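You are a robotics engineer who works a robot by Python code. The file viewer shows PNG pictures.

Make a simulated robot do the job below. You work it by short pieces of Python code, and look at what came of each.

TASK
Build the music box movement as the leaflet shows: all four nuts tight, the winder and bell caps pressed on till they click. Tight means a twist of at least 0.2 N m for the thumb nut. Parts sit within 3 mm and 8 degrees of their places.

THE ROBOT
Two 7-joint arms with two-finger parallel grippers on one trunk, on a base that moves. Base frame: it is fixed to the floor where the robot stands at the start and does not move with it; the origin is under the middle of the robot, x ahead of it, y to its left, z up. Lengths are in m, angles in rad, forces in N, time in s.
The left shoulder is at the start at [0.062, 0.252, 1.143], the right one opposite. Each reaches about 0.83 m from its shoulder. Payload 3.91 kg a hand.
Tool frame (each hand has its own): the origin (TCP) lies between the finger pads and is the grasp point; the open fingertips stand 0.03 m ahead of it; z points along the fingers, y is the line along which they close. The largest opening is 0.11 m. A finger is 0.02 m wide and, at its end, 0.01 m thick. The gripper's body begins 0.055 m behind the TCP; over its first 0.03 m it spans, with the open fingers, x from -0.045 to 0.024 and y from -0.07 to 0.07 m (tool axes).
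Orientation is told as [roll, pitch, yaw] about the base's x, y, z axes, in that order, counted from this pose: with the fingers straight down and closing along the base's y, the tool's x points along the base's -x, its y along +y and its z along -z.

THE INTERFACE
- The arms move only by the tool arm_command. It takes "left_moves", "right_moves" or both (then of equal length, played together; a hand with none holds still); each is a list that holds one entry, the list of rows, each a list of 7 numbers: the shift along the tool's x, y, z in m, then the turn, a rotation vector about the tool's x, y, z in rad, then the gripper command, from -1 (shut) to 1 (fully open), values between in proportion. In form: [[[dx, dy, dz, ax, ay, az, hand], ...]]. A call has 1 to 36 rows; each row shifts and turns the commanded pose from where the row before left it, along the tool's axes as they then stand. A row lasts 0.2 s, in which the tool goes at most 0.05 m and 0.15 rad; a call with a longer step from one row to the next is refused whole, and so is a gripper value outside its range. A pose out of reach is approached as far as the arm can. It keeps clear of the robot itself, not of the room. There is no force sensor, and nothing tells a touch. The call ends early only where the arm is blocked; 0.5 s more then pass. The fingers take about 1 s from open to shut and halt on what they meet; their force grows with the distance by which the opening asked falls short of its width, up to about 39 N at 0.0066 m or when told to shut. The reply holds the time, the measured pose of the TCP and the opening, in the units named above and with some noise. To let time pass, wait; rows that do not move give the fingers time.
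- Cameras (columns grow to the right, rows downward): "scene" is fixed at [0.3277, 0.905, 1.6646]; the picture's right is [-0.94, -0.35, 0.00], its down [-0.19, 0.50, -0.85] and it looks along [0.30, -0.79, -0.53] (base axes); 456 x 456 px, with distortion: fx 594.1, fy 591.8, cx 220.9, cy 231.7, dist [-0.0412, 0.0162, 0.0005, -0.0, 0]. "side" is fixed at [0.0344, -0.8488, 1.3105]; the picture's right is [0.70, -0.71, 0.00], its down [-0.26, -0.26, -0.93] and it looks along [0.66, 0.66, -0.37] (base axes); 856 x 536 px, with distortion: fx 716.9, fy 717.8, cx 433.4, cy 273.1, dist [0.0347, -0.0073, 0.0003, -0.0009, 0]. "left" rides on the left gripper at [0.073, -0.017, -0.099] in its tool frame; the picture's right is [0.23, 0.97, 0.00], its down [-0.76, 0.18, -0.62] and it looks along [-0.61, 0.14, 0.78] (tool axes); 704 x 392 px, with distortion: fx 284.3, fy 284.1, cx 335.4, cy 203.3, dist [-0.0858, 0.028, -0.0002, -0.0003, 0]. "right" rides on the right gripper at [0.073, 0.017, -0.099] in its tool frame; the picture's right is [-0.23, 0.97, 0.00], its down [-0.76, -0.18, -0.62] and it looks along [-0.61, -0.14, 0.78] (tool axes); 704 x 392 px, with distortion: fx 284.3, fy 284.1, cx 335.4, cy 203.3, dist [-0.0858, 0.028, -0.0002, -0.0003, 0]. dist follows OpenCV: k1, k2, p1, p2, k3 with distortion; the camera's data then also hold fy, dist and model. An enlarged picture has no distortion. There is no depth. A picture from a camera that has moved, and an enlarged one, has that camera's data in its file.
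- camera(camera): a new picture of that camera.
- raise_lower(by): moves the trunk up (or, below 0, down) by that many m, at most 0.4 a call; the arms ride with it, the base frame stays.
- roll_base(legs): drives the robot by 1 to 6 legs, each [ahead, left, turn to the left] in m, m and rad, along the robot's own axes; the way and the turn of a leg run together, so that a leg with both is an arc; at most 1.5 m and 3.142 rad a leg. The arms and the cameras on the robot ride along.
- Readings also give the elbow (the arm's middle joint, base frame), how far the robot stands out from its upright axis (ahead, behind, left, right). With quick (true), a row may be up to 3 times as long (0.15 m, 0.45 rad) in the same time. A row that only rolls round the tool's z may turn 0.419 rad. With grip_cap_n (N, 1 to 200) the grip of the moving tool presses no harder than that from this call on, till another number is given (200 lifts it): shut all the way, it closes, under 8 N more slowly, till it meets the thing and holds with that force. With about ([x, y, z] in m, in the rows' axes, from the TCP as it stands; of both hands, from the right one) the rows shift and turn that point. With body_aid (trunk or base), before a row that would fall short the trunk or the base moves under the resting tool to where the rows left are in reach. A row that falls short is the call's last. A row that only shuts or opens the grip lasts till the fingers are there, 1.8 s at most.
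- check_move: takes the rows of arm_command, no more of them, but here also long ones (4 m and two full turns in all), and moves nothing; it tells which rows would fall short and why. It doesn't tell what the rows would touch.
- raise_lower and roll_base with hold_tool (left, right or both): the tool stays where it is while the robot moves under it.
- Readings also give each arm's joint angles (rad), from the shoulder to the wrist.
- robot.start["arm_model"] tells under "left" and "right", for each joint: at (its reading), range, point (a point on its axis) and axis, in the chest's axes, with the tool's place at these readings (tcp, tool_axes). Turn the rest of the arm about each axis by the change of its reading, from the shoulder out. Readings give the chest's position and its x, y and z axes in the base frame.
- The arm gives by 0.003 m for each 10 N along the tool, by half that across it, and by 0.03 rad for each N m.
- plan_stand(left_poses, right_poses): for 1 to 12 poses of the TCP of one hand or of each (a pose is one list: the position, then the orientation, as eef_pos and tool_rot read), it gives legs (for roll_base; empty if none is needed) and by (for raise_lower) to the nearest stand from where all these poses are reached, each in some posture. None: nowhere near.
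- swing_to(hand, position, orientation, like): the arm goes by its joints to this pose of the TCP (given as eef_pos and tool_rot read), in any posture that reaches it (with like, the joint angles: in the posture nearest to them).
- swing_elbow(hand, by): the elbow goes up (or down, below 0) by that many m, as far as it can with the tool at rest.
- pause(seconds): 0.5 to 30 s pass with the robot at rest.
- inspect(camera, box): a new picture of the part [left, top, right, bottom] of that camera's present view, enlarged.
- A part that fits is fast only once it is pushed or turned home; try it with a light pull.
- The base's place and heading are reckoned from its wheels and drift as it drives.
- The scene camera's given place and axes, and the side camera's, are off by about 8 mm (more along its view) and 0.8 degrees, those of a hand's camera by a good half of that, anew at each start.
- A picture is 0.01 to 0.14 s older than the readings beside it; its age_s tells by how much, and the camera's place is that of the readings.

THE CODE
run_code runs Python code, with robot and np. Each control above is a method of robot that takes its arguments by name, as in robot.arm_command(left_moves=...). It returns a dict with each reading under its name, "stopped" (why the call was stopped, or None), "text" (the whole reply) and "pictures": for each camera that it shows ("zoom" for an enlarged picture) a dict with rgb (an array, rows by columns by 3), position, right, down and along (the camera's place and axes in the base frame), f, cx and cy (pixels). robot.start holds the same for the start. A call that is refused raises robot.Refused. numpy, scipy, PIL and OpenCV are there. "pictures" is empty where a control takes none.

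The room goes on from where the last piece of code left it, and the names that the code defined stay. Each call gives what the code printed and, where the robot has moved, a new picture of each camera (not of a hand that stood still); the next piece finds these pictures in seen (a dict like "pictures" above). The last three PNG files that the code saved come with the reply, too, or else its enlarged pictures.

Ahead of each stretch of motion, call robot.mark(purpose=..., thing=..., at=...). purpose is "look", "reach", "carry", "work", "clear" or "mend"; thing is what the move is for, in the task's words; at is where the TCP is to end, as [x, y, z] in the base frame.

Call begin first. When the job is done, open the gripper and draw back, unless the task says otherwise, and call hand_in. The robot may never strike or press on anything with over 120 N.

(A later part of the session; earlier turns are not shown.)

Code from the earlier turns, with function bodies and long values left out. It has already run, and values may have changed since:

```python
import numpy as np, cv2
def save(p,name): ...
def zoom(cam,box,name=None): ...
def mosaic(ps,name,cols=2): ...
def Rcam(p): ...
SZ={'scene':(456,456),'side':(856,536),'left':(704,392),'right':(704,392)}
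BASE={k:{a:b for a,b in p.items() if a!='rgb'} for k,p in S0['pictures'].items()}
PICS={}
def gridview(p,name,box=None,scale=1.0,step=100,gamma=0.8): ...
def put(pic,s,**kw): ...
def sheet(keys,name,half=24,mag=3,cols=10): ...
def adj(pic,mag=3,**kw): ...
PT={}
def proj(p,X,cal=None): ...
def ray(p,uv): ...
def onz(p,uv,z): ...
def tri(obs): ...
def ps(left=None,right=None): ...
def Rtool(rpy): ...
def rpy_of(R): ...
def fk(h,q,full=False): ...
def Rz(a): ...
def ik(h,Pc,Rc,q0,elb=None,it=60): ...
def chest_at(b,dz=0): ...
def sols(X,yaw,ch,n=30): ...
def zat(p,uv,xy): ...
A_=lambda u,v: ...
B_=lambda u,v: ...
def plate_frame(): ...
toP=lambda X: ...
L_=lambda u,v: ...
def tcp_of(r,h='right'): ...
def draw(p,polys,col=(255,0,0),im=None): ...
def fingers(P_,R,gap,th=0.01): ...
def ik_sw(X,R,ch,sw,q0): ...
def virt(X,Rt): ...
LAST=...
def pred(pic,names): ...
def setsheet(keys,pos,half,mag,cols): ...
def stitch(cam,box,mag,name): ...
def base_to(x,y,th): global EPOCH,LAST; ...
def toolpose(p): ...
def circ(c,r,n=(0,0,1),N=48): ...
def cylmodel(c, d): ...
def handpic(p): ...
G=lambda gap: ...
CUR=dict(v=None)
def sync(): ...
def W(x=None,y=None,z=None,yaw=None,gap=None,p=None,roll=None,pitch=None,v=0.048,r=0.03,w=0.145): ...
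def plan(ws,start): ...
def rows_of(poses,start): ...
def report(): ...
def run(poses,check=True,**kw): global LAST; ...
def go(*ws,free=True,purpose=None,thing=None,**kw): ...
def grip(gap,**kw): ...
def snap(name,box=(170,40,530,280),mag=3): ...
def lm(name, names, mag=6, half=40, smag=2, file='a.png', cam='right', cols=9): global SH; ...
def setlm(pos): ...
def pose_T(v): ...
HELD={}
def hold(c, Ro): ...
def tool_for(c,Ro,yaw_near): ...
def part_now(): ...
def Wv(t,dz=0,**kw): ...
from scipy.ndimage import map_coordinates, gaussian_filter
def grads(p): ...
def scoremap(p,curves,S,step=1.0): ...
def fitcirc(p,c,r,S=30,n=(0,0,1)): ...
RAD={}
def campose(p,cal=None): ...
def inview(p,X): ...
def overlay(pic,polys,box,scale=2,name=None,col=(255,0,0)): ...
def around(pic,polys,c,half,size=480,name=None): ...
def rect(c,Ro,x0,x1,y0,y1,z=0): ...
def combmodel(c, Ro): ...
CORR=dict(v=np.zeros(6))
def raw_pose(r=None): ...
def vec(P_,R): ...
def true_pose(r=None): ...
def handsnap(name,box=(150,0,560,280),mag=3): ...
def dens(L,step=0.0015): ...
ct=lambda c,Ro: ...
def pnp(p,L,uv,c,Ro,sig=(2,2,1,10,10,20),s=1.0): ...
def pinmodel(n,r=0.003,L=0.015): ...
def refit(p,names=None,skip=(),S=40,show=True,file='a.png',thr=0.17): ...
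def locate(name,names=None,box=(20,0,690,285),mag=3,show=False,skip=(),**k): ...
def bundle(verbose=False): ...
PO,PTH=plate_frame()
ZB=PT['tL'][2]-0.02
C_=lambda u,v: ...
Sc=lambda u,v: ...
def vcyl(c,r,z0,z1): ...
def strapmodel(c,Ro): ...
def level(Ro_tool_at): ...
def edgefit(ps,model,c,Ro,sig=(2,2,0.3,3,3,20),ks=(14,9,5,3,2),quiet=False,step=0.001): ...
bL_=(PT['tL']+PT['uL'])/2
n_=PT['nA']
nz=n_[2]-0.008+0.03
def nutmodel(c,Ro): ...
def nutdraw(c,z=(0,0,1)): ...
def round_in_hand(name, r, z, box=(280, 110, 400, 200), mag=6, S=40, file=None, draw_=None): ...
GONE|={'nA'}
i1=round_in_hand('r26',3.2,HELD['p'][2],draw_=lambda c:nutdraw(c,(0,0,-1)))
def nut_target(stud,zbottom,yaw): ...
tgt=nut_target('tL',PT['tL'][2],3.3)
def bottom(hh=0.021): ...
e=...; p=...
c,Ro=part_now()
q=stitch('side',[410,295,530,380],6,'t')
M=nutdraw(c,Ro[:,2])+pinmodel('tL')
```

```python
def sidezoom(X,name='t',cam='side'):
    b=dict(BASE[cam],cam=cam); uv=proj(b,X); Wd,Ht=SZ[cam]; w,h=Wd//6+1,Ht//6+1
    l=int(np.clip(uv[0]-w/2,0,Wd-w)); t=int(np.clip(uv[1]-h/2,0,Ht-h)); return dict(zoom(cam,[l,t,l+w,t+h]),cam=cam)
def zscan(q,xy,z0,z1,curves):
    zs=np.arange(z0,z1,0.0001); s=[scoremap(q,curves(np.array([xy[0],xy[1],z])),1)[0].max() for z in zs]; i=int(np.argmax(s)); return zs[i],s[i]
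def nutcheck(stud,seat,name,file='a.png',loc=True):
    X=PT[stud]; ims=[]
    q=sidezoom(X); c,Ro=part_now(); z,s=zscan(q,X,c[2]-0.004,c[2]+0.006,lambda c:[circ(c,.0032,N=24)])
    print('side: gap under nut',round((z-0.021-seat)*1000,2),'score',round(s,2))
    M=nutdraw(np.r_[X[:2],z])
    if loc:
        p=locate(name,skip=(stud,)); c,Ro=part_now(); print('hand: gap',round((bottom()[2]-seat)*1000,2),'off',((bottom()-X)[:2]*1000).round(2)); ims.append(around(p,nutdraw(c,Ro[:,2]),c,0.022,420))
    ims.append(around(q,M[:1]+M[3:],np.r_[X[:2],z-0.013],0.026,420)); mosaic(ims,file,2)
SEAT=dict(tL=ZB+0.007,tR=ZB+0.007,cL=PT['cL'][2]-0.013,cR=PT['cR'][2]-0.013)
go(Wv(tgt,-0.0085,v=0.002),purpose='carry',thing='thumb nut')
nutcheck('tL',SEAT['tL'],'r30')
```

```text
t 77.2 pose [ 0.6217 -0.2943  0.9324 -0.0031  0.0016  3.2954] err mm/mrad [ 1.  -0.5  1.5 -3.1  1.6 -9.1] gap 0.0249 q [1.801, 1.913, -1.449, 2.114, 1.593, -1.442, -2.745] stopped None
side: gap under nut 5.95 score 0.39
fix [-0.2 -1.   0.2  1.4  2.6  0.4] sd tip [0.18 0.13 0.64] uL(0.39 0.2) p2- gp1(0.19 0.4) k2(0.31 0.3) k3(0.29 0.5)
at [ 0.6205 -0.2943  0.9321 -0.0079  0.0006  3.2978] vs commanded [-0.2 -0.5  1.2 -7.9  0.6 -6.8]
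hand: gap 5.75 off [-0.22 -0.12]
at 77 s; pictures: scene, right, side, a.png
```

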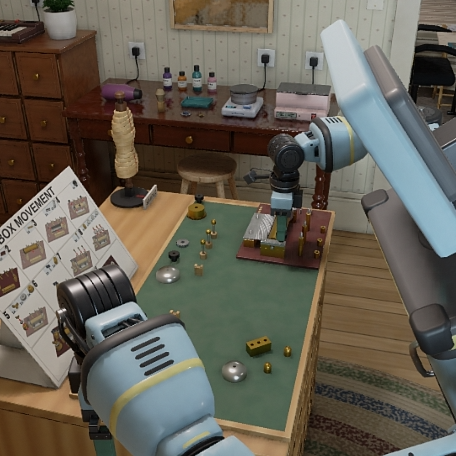

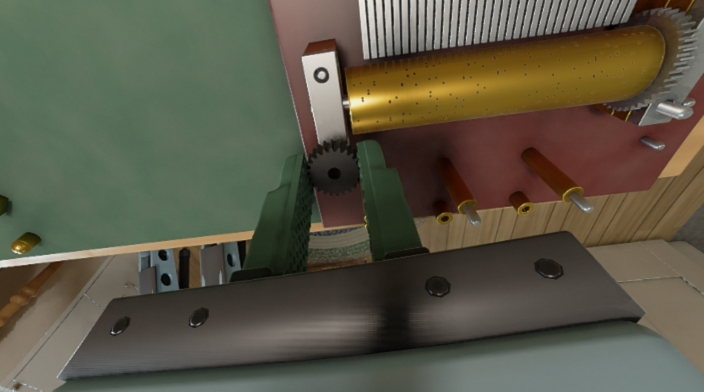

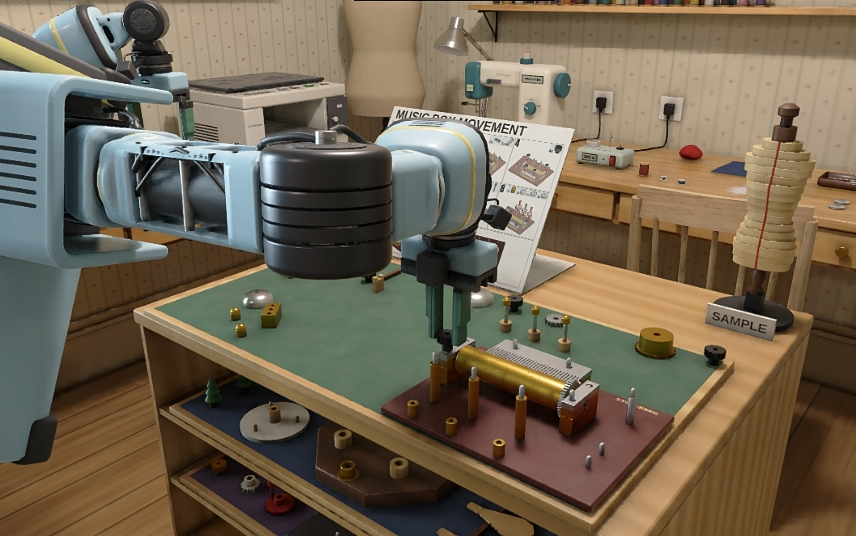

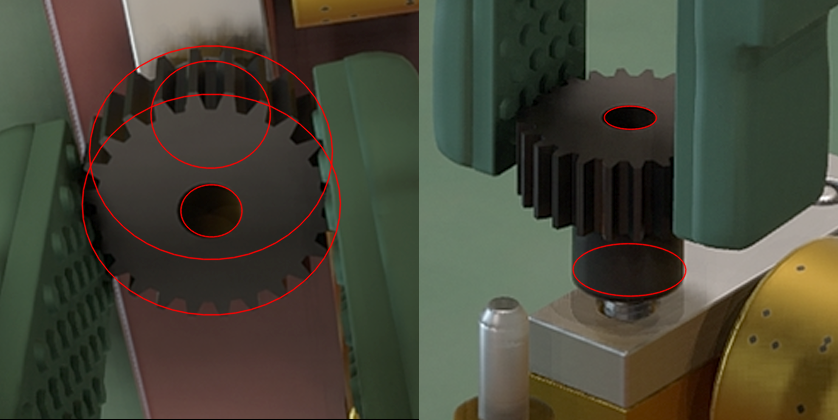

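```python
def screw(stud,dyaw,dz,w=0.145,**kw):
    # turn about the stud's axis from the commanded pose; dz is the feed
    v0=CUR['v'].copy(); n=int(np.ceil(abs(dyaw)/w)); off=Rtool(v0[3:6])@HELD['p']; c0=v0[:3]+off; poses=[]
    for t in np.arange(1,n+1)/n:
        v=v0.copy(); v[5]+=dyaw*t; v[:3]=c0+[0,0,dz*t]-Rtool(v[3:6])@HELD['p']; poses.append(v)
    robot.mark(purpose='work',thing='thumb nut',at=[round(float(x),4) for x in poses[-1][:3]])
    return run(np.array(poses),**kw)
screw('tL',-np.pi,-0.0015)
nutcheck('tL',SEAT['tL'],'r31')
```

```text
t 82.0 pose [ 0.6186 -0.2948  0.9327  0.0001 -0.003   0.1579] err mm/mrad [-1.5 -0.7  3.4  0.1 -3.  -5. ] gap 0.0248 q [1.805, 1.911, -1.457, 2.115, 1.583, -1.438, 0.398] stopped None
side: gap under nut 5.68 score 0.33
fix [ 0.9 -1.3 -0.7  1.   0.1 16.8] sd tip [0.09 0.1  0.23] tR(0.18 1.0) cR- uL(0.41 0.4) uR(0.26 0.3) p1(0.18 0.3) p2(0.25 0.3) arb(0.25 0.3) k3(0.26 0.7)
at [ 0.6201 -0.2939  0.9316  0.0029 -0.0007  0.1743] vs commanded [-0.1  0.3  2.3  2.9 -0.7 11.4]
hand: gap 5.25 off [-0.05  0.42]
at 82 s; pictures: scene, right, side, a.png
```

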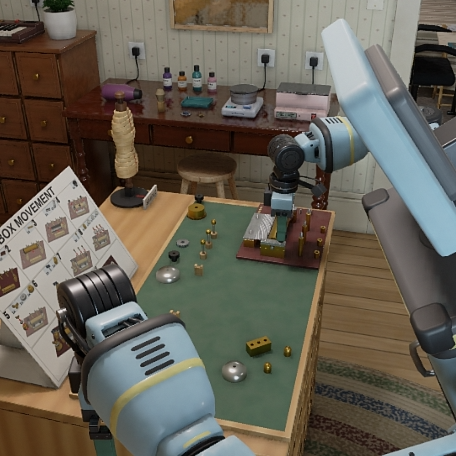

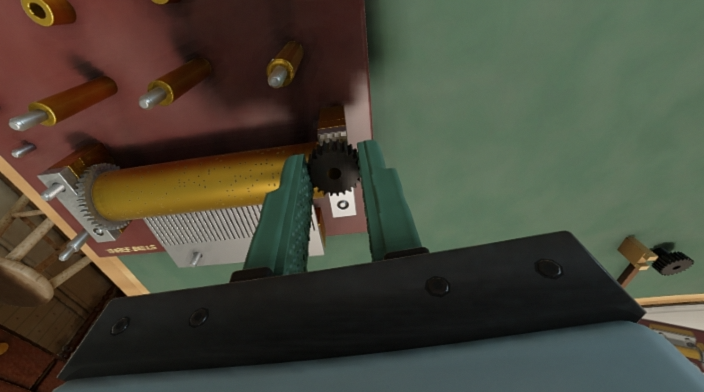

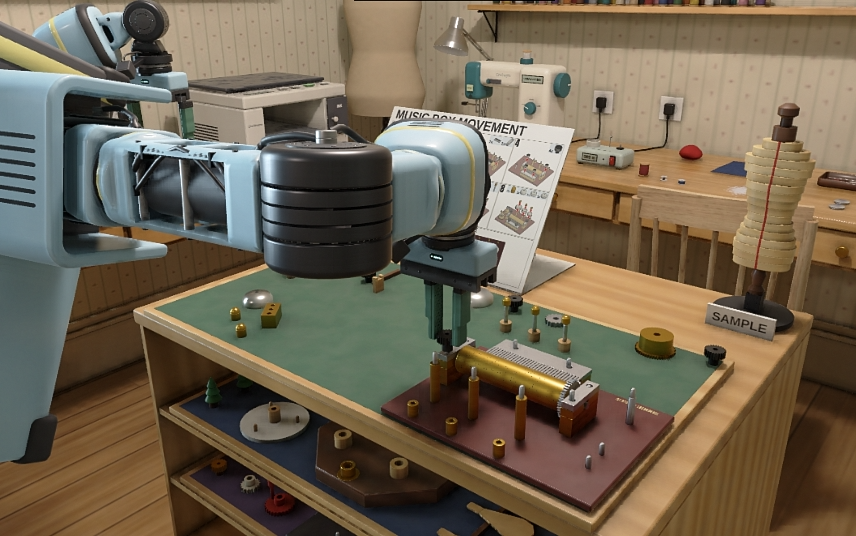

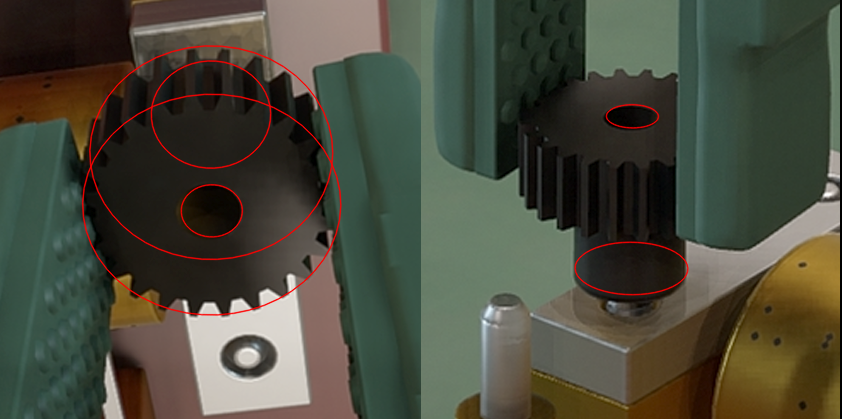

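```python
screw('tL',-2.45,0)
nutcheck('tL',SEAT['tL'],'r32')
```

```text
t 85.8 pose [ 0.6211 -0.2941  0.9309 -0.0036  0.002  -2.2761] err mm/mrad [ 0.6 -0.4  1.6 -3.6  2.  10.9] gap 0.0248 q [1.81, 1.911, -1.459, 2.115, 1.585, -1.445, 2.848] stopped None
side: gap under nut 5.07 score 0.37
fix [ 0.3  0.4 -0.1  1.3  0.5  5.7] sd tip [0.13 0.27 0.54] cL(0.22 0.4) cR- uL(0.36 0.4) p1-
at [ 0.6206 -0.294   0.9316 -0.0058  0.0026 -2.2872] vs commanded [ 0.1 -0.3  2.2 -5.8  2.6 -0.2]
hand: gap 5.23 off [-0.   -0.07]
at 86 s; pictures: scene, right, side, a.png
```

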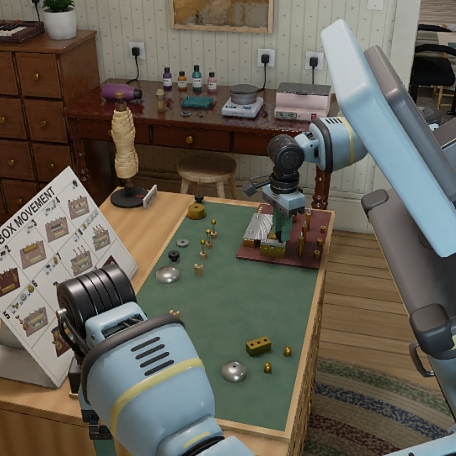

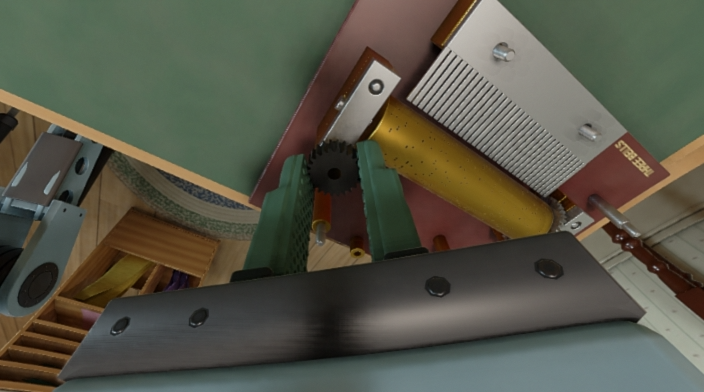

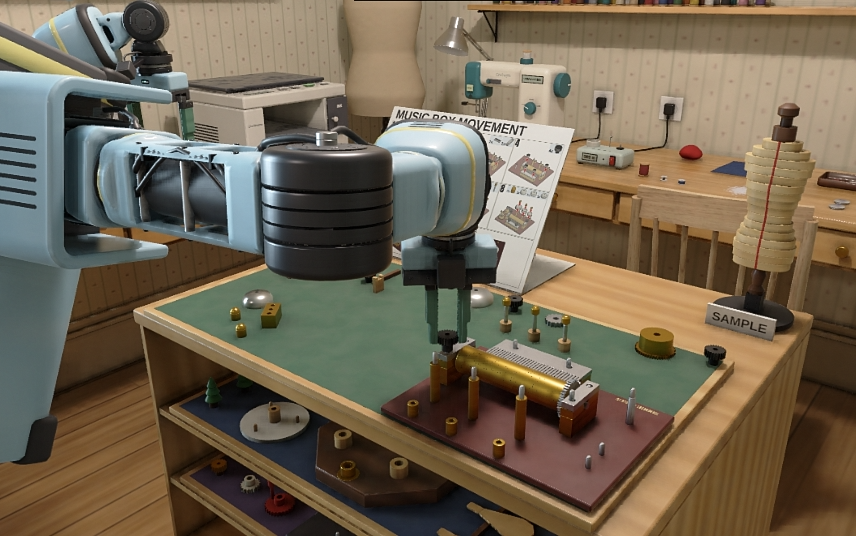

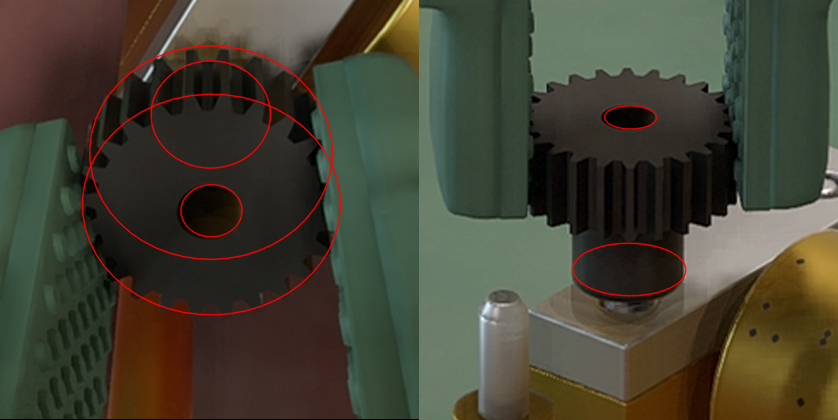

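```python
def roll_poses(v0,dyaw,g=None,w=0.41):
    n=int(np.ceil(abs(dyaw)/w+1)); k=np.ones(n); k[0]=k[-1]=0.5; t=np.cumsum(k)/k.sum(); P_=np.repeat(np.array(v0)[None],n,0); P_[:,5]+=dyaw*t
    if g is not None: P_[:,6]=g
    return P_
def rewind(gap=0.035,j=-2.85):
    robot.mark(purpose='work',thing='thumb nut',at=[round(float(x),4) for x in CUR['v'][:3]])
    v=CUR['v'].copy(); v[6]=G(gap); d=LAST['right_joint angles'][6]-j
    return run(np.r_[[v],roll_poses(v,d)])
def turn(d,cap=25,w=0.41):
    robot.mark(purpose='work',thing='thumb nut',at=[round(float(x),4) for x in CUR['v'][:3]])
    v=CUR['v'].copy(); pre=[] if v[6]==-1 else [v]; v[6]=-1
    return run(np.array(pre+list(roll_poses(v,-d,w=w))),grip_cap_n=cap)
def nutgap(stud,z0,file=None):
    X=PT[stud]; q=sidezoom(X); top=SEAT[stud]+0.021; z,s=zscan(q,X,top+z0-0.003,top+z0+0.002,lambda c:[circ(c,.0032,N=24)])
    print('gap under nut',round((z-top)*1000,2),'score',round(s,2)); M=nutdraw(np.r_[X[:2],z])
    return z-top,around(q,M[:1],np.r_[X[:2],z-0.013],0.024,360,file)
rewind()
p=locate('r33',skip=('tL',)); print('hand axis off',((true_pose()[:2]-PT['tL'][:2])*1000).round(2)); g,i1=nutgap('tL',0.005,'a.png')
```

```text
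t 90.1 pose [ 0.6207 -0.2931  0.9286 -0.0103  0.0078  3.4138] err mm/mrad [  0.2   0.5  -0.8 -10.3   7.8   2.8] gap 0.0351 q [1.817, 1.908, -1.492, 2.112, 1.576, -1.424, -2.854] stopped None
fix [ 0.7 -0.5 -0.1 -0.8  4.2 -1.9] sd tip [0.13 0.11 0.26] tR(0.21 0.6) uL(0.38 0.5) p1(0.20 0.6) gp1(0.18 0.5) gp2- k1-
at [ 0.6206 -0.2937  0.9289 -0.0093  0.0029  3.4062] vs commanded [ 0.1 -0.  -0.4 -9.3  2.9 -4.7]
hand axis off [0.18 0.27]
gap under nut 5.3 score 0.38
at 90 s; pictures: scene, right, side, a.png
```

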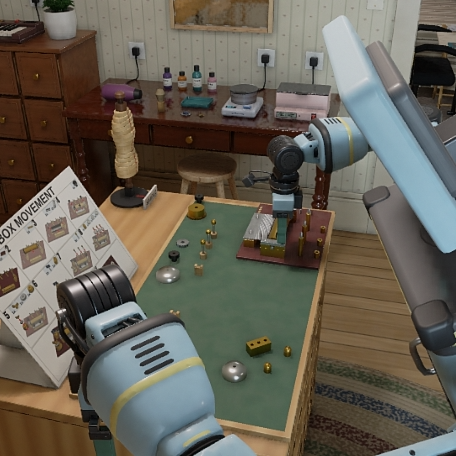

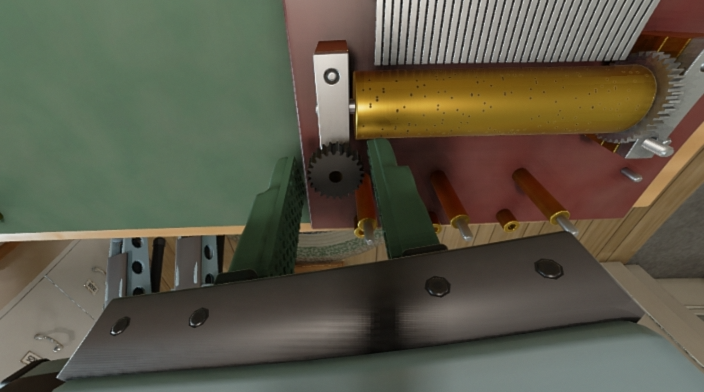

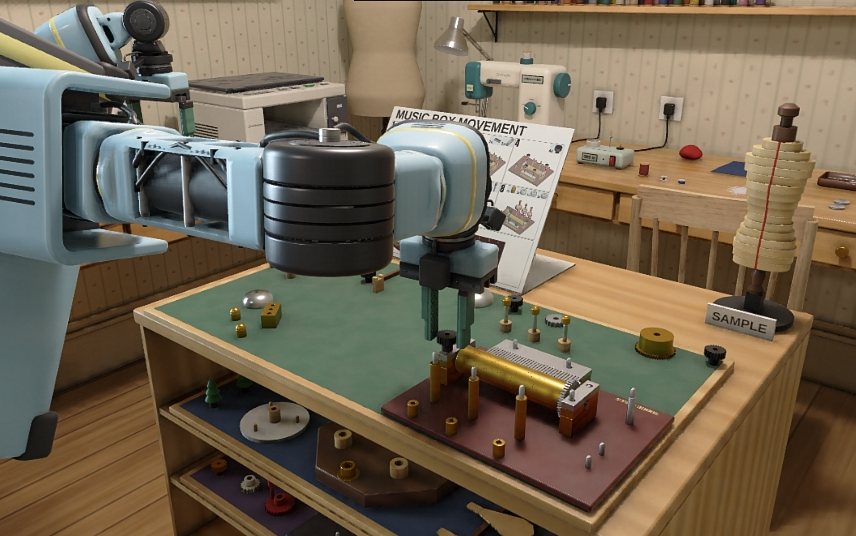

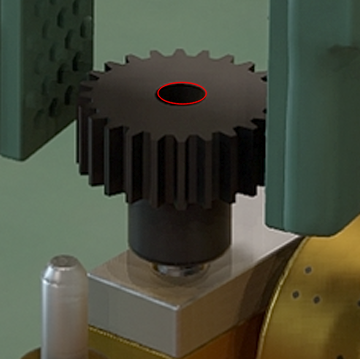

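```python
turn(5.7)
g,i1=nutgap('tL',0.0045,'a.png')
```

```text
t 94.3 pose [ 0.62   -0.295   0.9296 -0.0054  0.0036 -2.2999] err mm/mrad [ -0.5  -1.3   0.3  -5.4   3.6 -10.9] gap 0.0246 q [1.854, 1.904, -1.527, 2.11, 1.564, -1.435, 2.854] stopped None
gap under nut 4.4 score 0.37
at 94 s; pictures: scene, right, side, a.png
```

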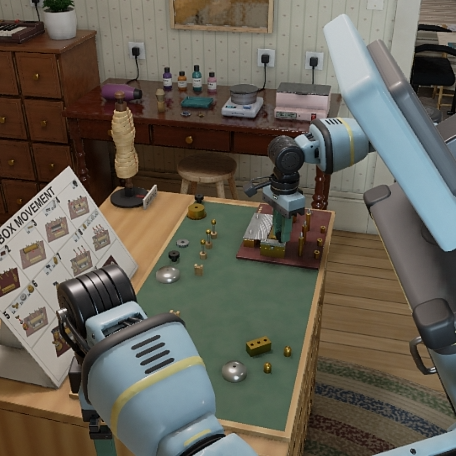

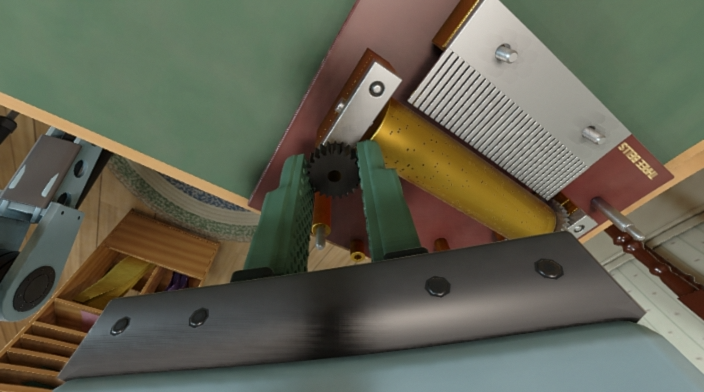

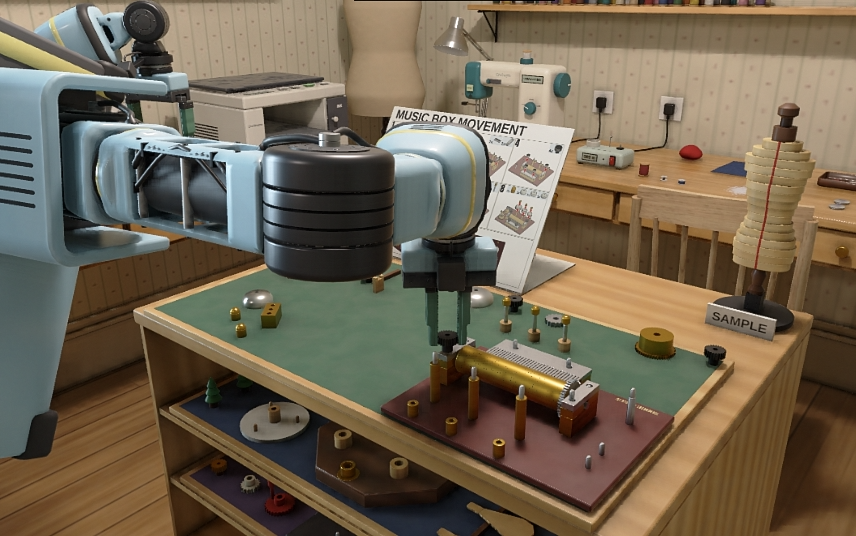

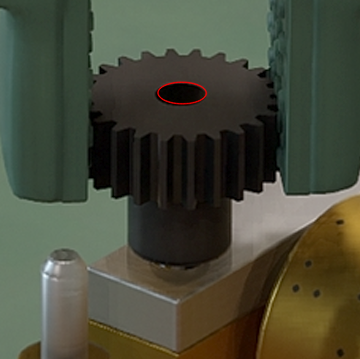

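```python
def rewind(gap=0.035,j=-2.92,dz=0):
    robot.mark(purpose='work',thing='thumb nut',at=[round(float(x),4) for x in CUR['v'][:3]+[0,0,dz]])
    v=CUR['v'].copy(); v[6]=G(gap); d=LAST['right_joint angles'][6]-j; pre=[v.copy()]
    if dz: v[2]+=dz; v[5]+=0.12; d-=0.12; pre.append(v.copy())
    return run(np.r_[pre,roll_poses(v,d)])
def phase(stud,gap,name='ph'):
    h=dict(zoom('right',[277,140,395,206]),cam='right'); h=dict(handpic(h),rgb=h['rgb'])
    z=true_pose()[2]-(SEAT[stud]+0.021+gap); c=np.array([0,0,z]); d,s=fitcirc(h,c,0.0032,30); c=onz(h,proj(h,c)+d,z)
    a=np.radians(np.arange(-45,45,0.25)); g=h['rgb'].astype(np.float32).mean(2); sig=0
    for r in(0.0124,0.0128,0.0131):
        uv=proj(h,c+r*np.c_[np.cos(a),np.sin(a),0*a]); sig=sig+map_coordinates(g,uv.T[::-1],order=1)
    F=np.sum((sig-sig.mean())*np.exp(1j*24*a)); return round(float(np.degrees(np.angle(F))/24),2),around(h,[circ(c,.0032)],c,0.017,360)
for i in range(3):
    rewind(dz=-0.001 if i==0 else 0); turn(5.84); g,im=nutgap('tL',g-0.0009)
    if g<0.0012: break
ph,i2=phase('tL',g); print(ph); mosaic([im,i2],'a.png')
```

```text
t 98.4 pose [ 0.6216 -0.2948  0.928  -0.0101  0.0024  3.4791] err mm/mrad [  1.1  -1.1  -0.4 -10.1   2.4  -5.9] gap 0.0346 q [1.852, 1.904, -1.525, 2.108, 1.567, -1.431, -2.929] stopped None
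t 102.9 pose [ 0.6216 -0.2939  0.9269  0.0013  0.003  -2.3638] err mm/mrad [ 1.  -0.2 -1.4  1.3  3.  -8.8] gap 0.0245 q [1.81, 1.906, -1.489, 2.115, 1.569, -1.421, 2.923] stopped None
gap under nut 3.0 score 0.36
t 106.9 pose [ 0.621  -0.293   0.928  -0.0064 -0.0033  3.4867] err mm/mrad [ 0.5  0.7 -0.3 -6.4 -3.3 -1.3] gap 0.0345 q [1.806, 1.909, -1.466, 2.117, 1.583, -1.435, -2.929] stopped None
t 111.9 pose [ 0.6212 -0.2937  0.9271 -0.0044 -0.0006 -2.3583] err mm/mrad [ 0.7 -0.  -1.3 -4.4 -0.6 -6.3] gap 0.0251 q [1.815, 1.909, -1.482, 2.115, 1.576, -1.429, 2.913] stopped None
gap under nut 2.1 score 0.35
t 116.0 pose [ 0.6223 -0.2931  0.9291 -0.007  -0.0039  3.4773] err mm/mrad [ 1.8  0.5  0.7 -7.  -3.9 -3.6] gap 0.035 q [1.838, 1.904, -1.499, 2.112, 1.574, -1.44, -2.92] stopped None
t 120.5 pose [ 0.6219 -0.293   0.9281 -0.0025 -0.0026 -2.3608] err mm/mrad [ 1.4  0.6 -0.3 -2.5 -2.6 -1.8] gap 0.0252 q [1.836, 1.901, -1.511, 2.112, 1.564, -1.436, 2.92] stopped None
gap under nut 1.7 score 0.35
-2.51
at 120 s; pictures: scene, right, side, a.png
```

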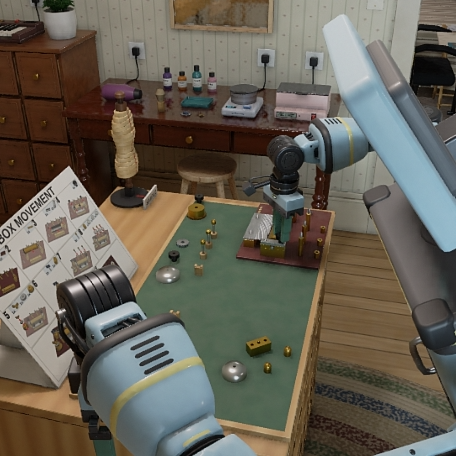

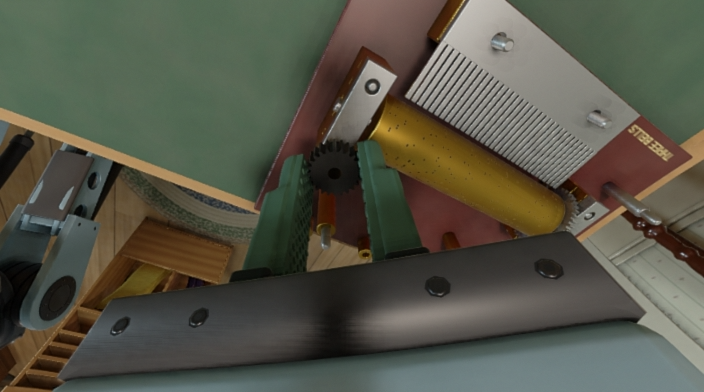

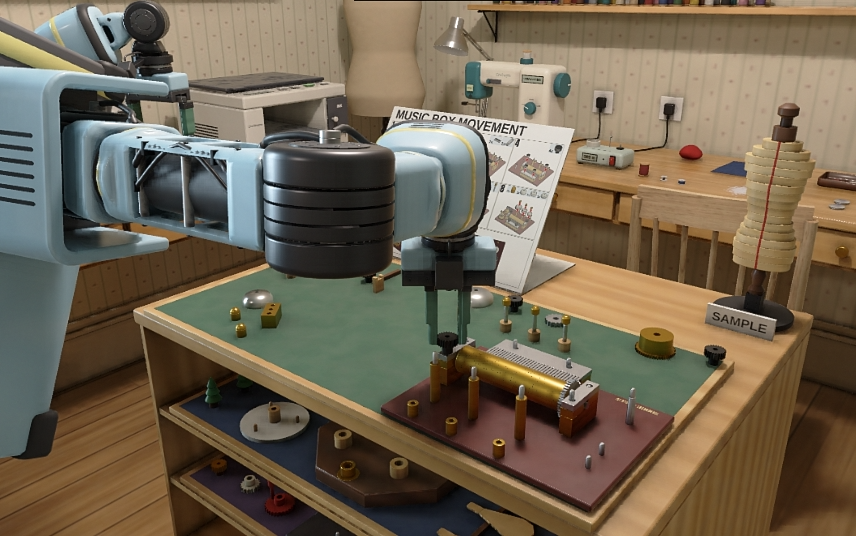

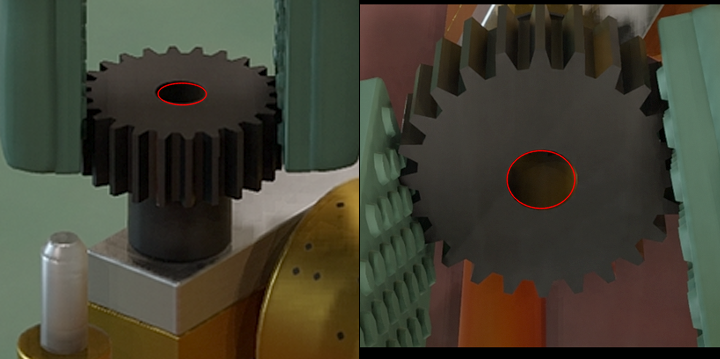

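```python
def stroke(stud,g,d=5.84,cap=25,w=0.41,rew=True,dz=0):
    if rew:
        rewind(dz=dz); robot.mark(purpose='work',thing='thumb nut',at=[round(float(x),4) for x in CUR['v'][:3]]); grip(0.0,grip_cap_n=cap)
    p0,i0=phase(stud,g); turn(d,cap,w); g,im=nutgap(stud,max(0.0003,g-d/6283)); p1,i1=phase(stud,g)
    print('knurl phase',p0,'->',p1); mosaic([im,i0,i1],'a.png',3); return g
g=stroke('tL',g)
```

```text
t 124.6 pose [ 0.6208 -0.2932  0.9295 -0.0076 -0.0024  3.4716] err mm/mrad [ 0.3  0.5  1.1 -7.6 -2.4 -9.4] gap 0.0351 q [1.791, 1.909, -1.456, 2.114, 1.588, -1.428, -2.918] stopped None
t 125.6 pose [ 0.6219 -0.2942  0.9301 -0.0059 -0.003   3.4731] err mm/mrad [ 1.4 -0.5  1.7 -5.9 -3.  -7.9] gap 0.0251 q [1.791, 1.909, -1.456, 2.114, 1.587, -1.428, -2.92] stopped None
t 129.4 pose [ 0.6224 -0.2924  0.9298 -0.0055 -0.     -2.3631] err mm/mrad [ 1.9  1.3  1.4 -5.5 -0.  -4.1] gap 0.0249 q [1.826, 1.906, -1.484, 2.114, 1.578, -1.436, 2.92] stopped None
gap under nut 1.97 score 0.34
knurl phase 1.75 -> -0.31
at 129 s; pictures: scene, side, a.png
```

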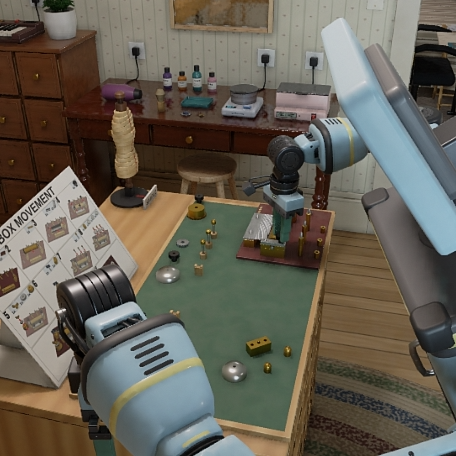

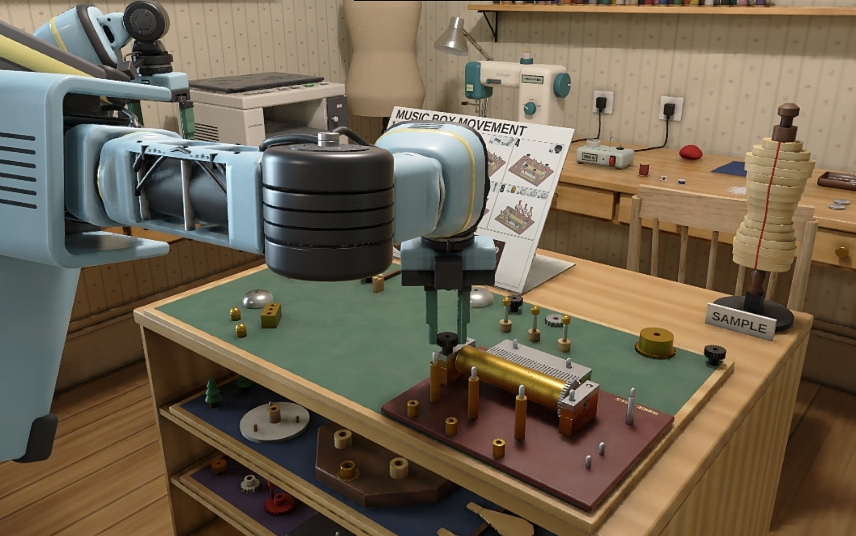

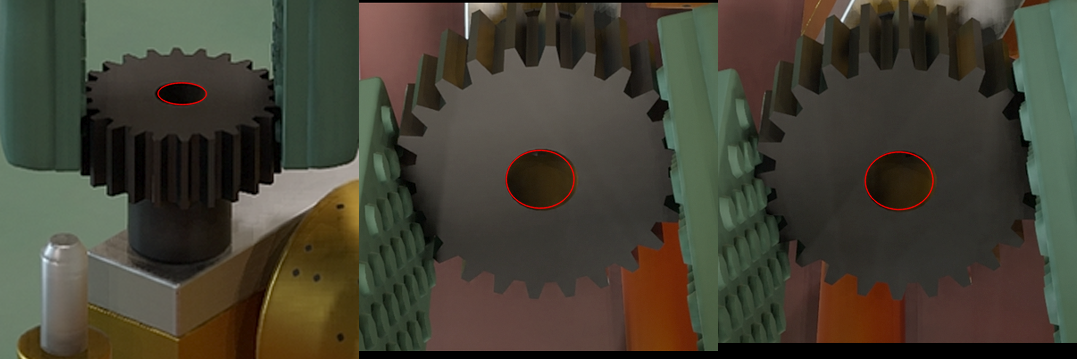

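```python
X=PT['tL']; q=sidezoom(X-[0,0,0.008]); s_=sidezoom(X-[0,0,0.008],cam='scene')
def zfit(q,curves,z0,z1):
    zs=np.arange(z0,z1,0.0001); s=np.array([scoremap(q,curves(z),0)[0].max() for z in zs]); return round(float(zs[s.argmax()]),4),round(float(s.max()),2)
def arc(c,r,q,a0=-60,a1=60):
    o=campose(q)[0]; t0=np.arctan2(o[1]-c[1],o[0]-c[0]); a=t0+np.radians(np.linspace(a0,a1,25)); return np.array(c)+r*np.c_[np.cos(a),np.sin(a),0*a]
P0=PICS['sd0']
print('nut base on mat',[zfit(P0,lambda z:[arc([*PT[n][:2],z],.007,P0)],0.828,0.836) for n in('nA','nD')],'nut top',PT['nA'][2])
print('hub base on strap',zfit(q,lambda z:[arc([*X[:2],z],.007,q)],0.88,0.888),'ZB',ZB)
qq=sidezoom(PT['uR']); print('strap top at uR',zfit(qq,lambda z:[circ([*PT['uR'][:2],z],.0039)],0.88,0.888),'comb top',zfit(qq,lambda z:[arc([*PT['cR'][:2],z],.0039,qq,-100,100)],0.866,0.873))
mosaic([around(q,[],X-[0,0,0.008],0.022,560),around(s_,[],X-[0,0,0.004],0.028,560)],'a.png')
```

```text
nut base on mat [(0.8313, 0.26), (0.8312, 0.23)] nut top 0.8530311883106901
hub base on strap (0.8842, 0.23) ZB 0.8761185626198715
strap top at uR (0.8838, 0.3) comb top (0.8698, 0.2)
at 129 s; pictures: a.png
```

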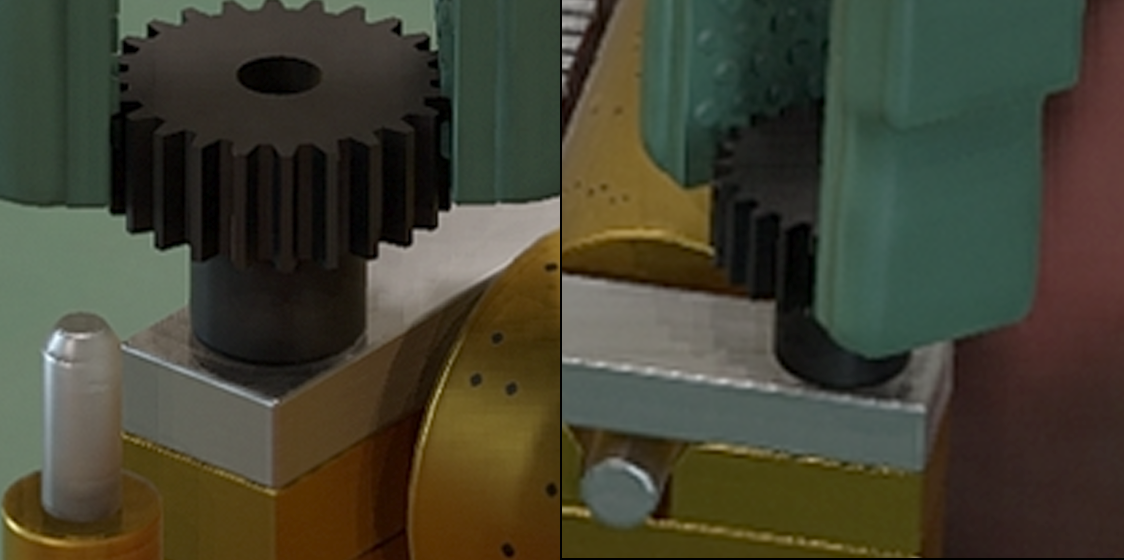

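```python
ZM=0.8311; NH=0.022; SEAT=dict(tL=ZB+0.008,tR=ZB+0.008,cL=PT['cL'][2]-0.012,cR=PT['cR'][2]-0.012)
def nutdraw(c,z=(0,0,1)): z=np.array(z,float); return [circ(c,.0032,z),circ(c,.0135,z),circ(c-z*.010,.0135,z),circ(c-z*NH,.007,z)]
def bottom(hh=NH):
    c,Ro=part_now(); return c-Ro[:,2]*hh
def nut_target(stud,zbottom,yaw): return tool_for([PT[stud][0],PT[stud][1],zbottom+NH],Rz(yaw),yaw)
def nutgap(stud,z0,file=None):
    X=PT[stud]; q=sidezoom(X); top=SEAT[stud]+NH; z,s=zscan(q,X,top+z0-0.002,top+z0+0.0025,lambda c:[circ(c,.0032,N=24)])
    print('gap under nut',round((z-top)*1000,2),'score',round(s,2)); M=nutdraw(np.r_[X[:2],z])
    return z-top,around(q,M[:1],np.r_[X[:2],z-0.013],0.024,360,file)
def phase(stud,gap,name='ph'):
    h=dict(zoom('right',[277,140,395,206]),cam='right'); h=dict(handpic(h),rgb=h['rgb'])
    z=true_pose()[2]-(SEAT[stud]+NH+gap); c=np.array([0,0,z]); d,s=fitcirc(h,c,0.0032,30); c=onz(h,proj(h,c)+d,z)
    a=np.radians(np.arange(-45,45,0.25)); g=h['rgb'].astype(np.float32).mean(2); sig=0
    for r in(0.0124,0.0128,0.0131):
        uv=proj(h,c+r*np.c_[np.cos(a),np.sin(a),0*a]); sig=sig+map_coordinates(g,uv.T[::-1],order=1)
    F=np.sum((sig-sig.mean())*np.exp(1j*24*a)); return round(float(np.degrees(np.angle(F))/24),2),around(h,[circ(c,.0032)],c,0.017,360)
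def platecheck(names=('k1','k3','gp1','gp2')):
    out={}
    for n in names:
        q=sidezoom(PT[n]); c,_=edgefit(q,lambda c,Ro:[circ(c,r/1000) for r in RAD[n]],PT[n],np.eye(3),sig=(2,2,.01,.01,.01,.01),ks=(6,3,2),quiet=True); out[n]=((c-PT[n])[:2]*1000).round(2).tolist()
    print('plate shift',out)
GONE|={'tL'}
p=locate('r34'); y0=true_pose()[5]; q0=LAST['right_joint angles'][6]
robot.mark(purpose='clear',thing='thumb nut',at=[0.62,-0.294,0.96]); grip(0.04)
p=locate('r35'); print('spring back',(true_pose()[5]-y0)*1000,'mrad; joint',LAST['right_joint angles'][6]-q0)
platecheck(); nutgap('tL',0,'a.png');
```

```text
fix [-0.2 -0.5  0.6  0.1  1.   5.1] sd tip [0.13 0.26 0.52] cL(0.23 0.3) cR- uL(0.35 0.4) p1-
at [ 0.6219 -0.2928  0.9302 -0.006   0.0036 -2.3562] vs commanded [ 1.4  0.9  1.8 -6.   3.6  2.8]
t 130.7 pose [ 0.6208 -0.293   0.929  -0.0051  0.004  -2.3562] err mm/mrad [ 0.3  0.7  0.6 -5.1  4.   2.8] gap 0.0404 q [1.822, 1.906, -1.487, 2.115, 1.576, -1.433, 2.922] stopped None
fix [ 0.1  0.1  0.1  1.9 -1.7  1.3] sd tip [0.11 0.15 0.26] cL(0.24 0.4) cR- uL(0.36 0.7) p1- k1(0.32 0.4)
at [ 0.6213 -0.292   0.9282 -0.0045  0.0072 -2.3599] vs commanded [ 0.8  1.6 -0.2 -4.5  7.2 -0.9]
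spring back -3.756594940023561 mrad; joint 0.002000000000000224
plate shift {'k1': [0.01, 0.13], 'k3': [0.02, 0.14], 'gp1': [-0.56, -0.39], 'gp2': [-0.58, -0.38]}
gap under nut 0.2 score 0.34
at 131 s; pictures: scene, right, side, a.png
```

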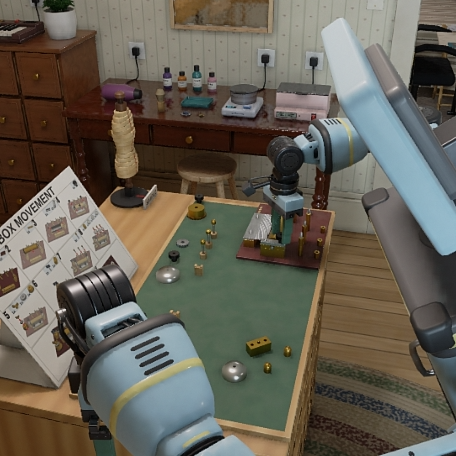

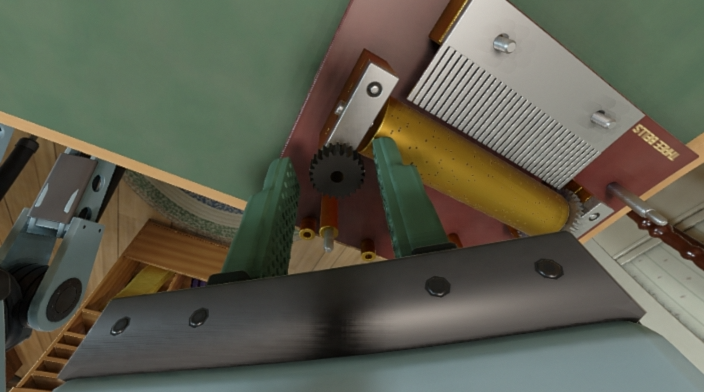

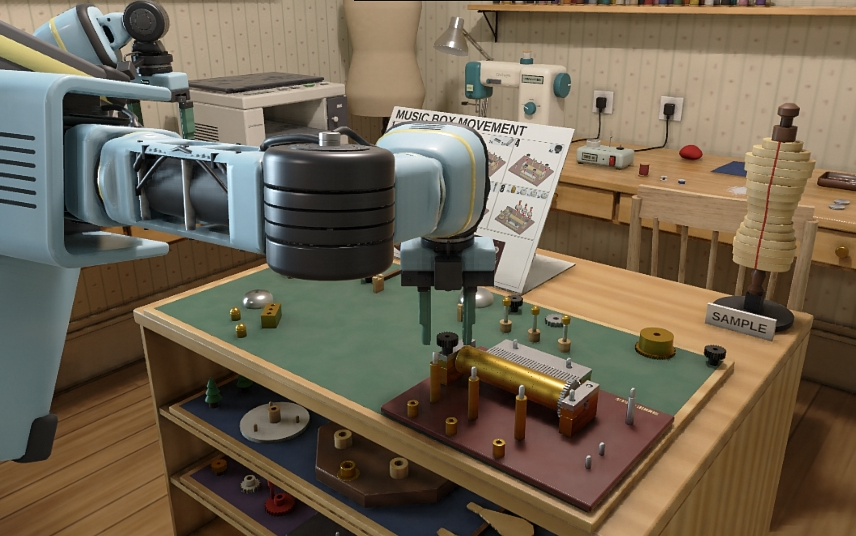

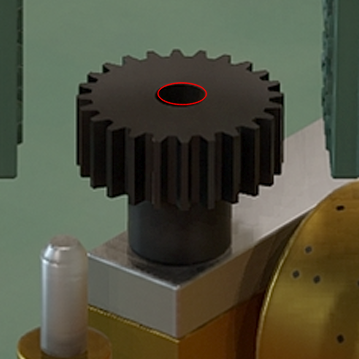

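```python
robot.mark(purpose='work',thing='thumb nut',at=[0.62,-0.294,0.928])
v=CUR['v'].copy(); run(roll_poses(v,0.6)); grip(0.0,grip_cap_n=200)
q0=LAST['right_joint angles'][6]; p=locate('r36'); y0=true_pose()[5]; ph0,i0=phase('tL',0)
v=CUR['v'].copy(); P_=np.repeat(v[None],3,0); P_[:,5]-=[0.05,0.10,0.15]; run(P_)
p=locate('r37'); ph1,i1=phase('tL',0)
print('commanded 150 mrad; joint',(LAST['right_joint angles'][6]-q0)*1000,'camera',(y0-true_pose()[5])*1000,'knurl slip mrad',np.radians(ph1-ph0)*1000)
mosaic([i0,i1],'a.png')
```

```text
t 131.7 pose [ 0.6212 -0.2924  0.9267 -0.0024  0.0082 -1.7649] err mm/mrad [ 0.7  1.3 -1.7 -2.4  8.2 -5.9] gap 0.0404 q [1.817, 1.909, -1.475, 2.117, 1.58, -1.438, 2.325] stopped None
t 132.2 pose [ 0.6211 -0.2922  0.9276 -0.002   0.0061 -1.764 ] err mm/mrad [ 0.6  1.4 -0.8 -2.   6.1 -5. ] gap 0.0243 q [1.817, 1.909, -1.475, 2.117, 1.58, -1.436, 2.323] stopped None
fix [-0.2 -0.6 -0.  -0.4 -0.3 -0.6] sd tip [0.14 0.26 0.5 ] cL- uL(0.37 0.1) k1(0.32 0.1)
at [ 0.6205 -0.293   0.9276 -0.0015  0.0032 -1.7659] vs commanded [ 0.   0.6 -0.7 -1.5  3.2 -6.9]
t 133.1 pose [ 0.6206 -0.2928  0.9274  0.0005  0.0047 -1.899 ] err mm/mrad [ 0.1  0.8 -1.   0.5  4.7 10. ] gap 0.0251 q [1.806, 1.909, -1.47, 2.117, 1.58, -1.429, 2.457] stopped None
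fix [-0.1 -0.3  0.1 -0.3  0.1 -0.1] sd tip [0.14 0.63 1.39] cL- uL(0.36 0.0)
at [ 0.6207 -0.2925  0.9275  0.0001  0.0047 -1.8985] vs commanded [ 0.2  1.2 -0.8  0.1  4.7 10.5]
commanded 150 mrad; joint 133.9999999999999 camera 132.52935526080466 knurl slip mrad -34.3829862642883
at 133 s; pictures: scene, right, side, a.png
```

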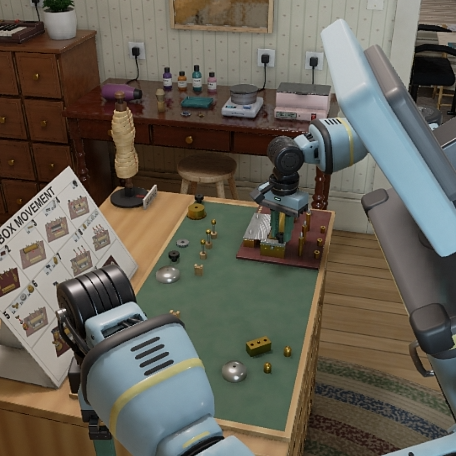

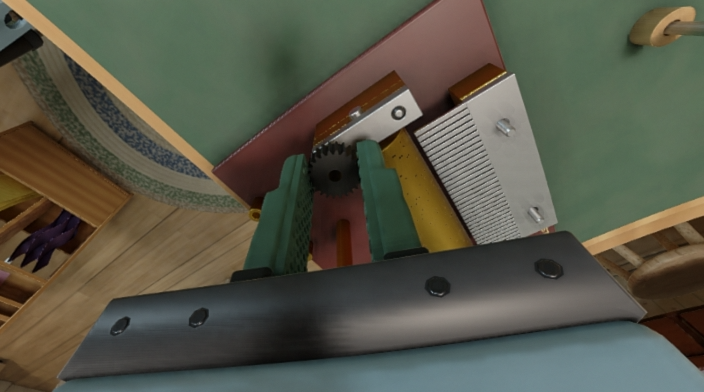

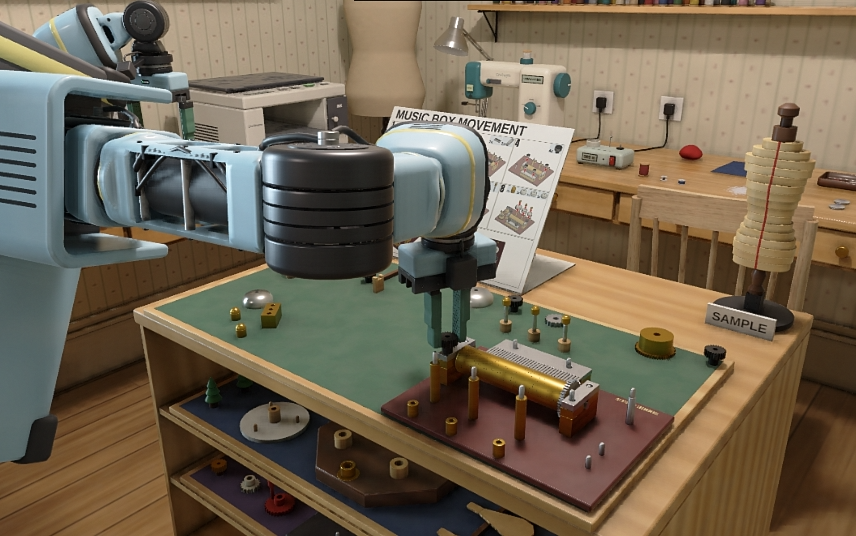

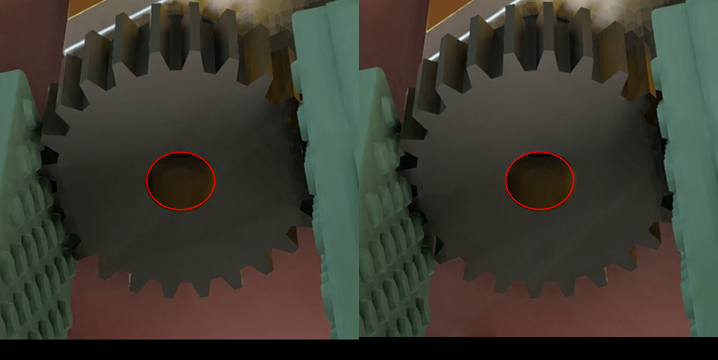

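```python
def twist(stud,d=0.11):
    global ph1
    v=CUR['v'].copy(); P_=np.repeat(v[None],2,0); P_[:,5]-=[d/2,d]; qa=LAST['right_joint angles'][6]; run(P_)
    ph,im=phase(stud,0); s=np.radians((ph-ph1+11)%15-11)*1000; ph1=ph
    print('   joint moved',round((LAST['right_joint angles'][6]-qa)*1000),'of',d*1000,'slip',round(-s),'gap',LAST['right_finger_gap']); return -s/1000
for i in range(3):
    s=twist('tL')
    if s>0.09: break
platecheck(('k1','k3'))
```

```text
t 133.9 pose [ 0.621  -0.2928  0.9288  0.0015  0.0053 -2.0185] err mm/mrad [0.4 0.8 0.4 1.5 5.3 0.5] gap 0.0246 q [1.799, 1.909, -1.463, 2.119, 1.58, -1.426, 2.578] stopped None
   joint moved 121 of 110.0 slip 114 gap 0.0246
plate shift {'k1': [0.01, 0.13], 'k3': [0.01, 0.14]}
at 134 s; pictures: scene, right, side, 944_zoom.png, 946_zoom.png, 947_zoom.png
```

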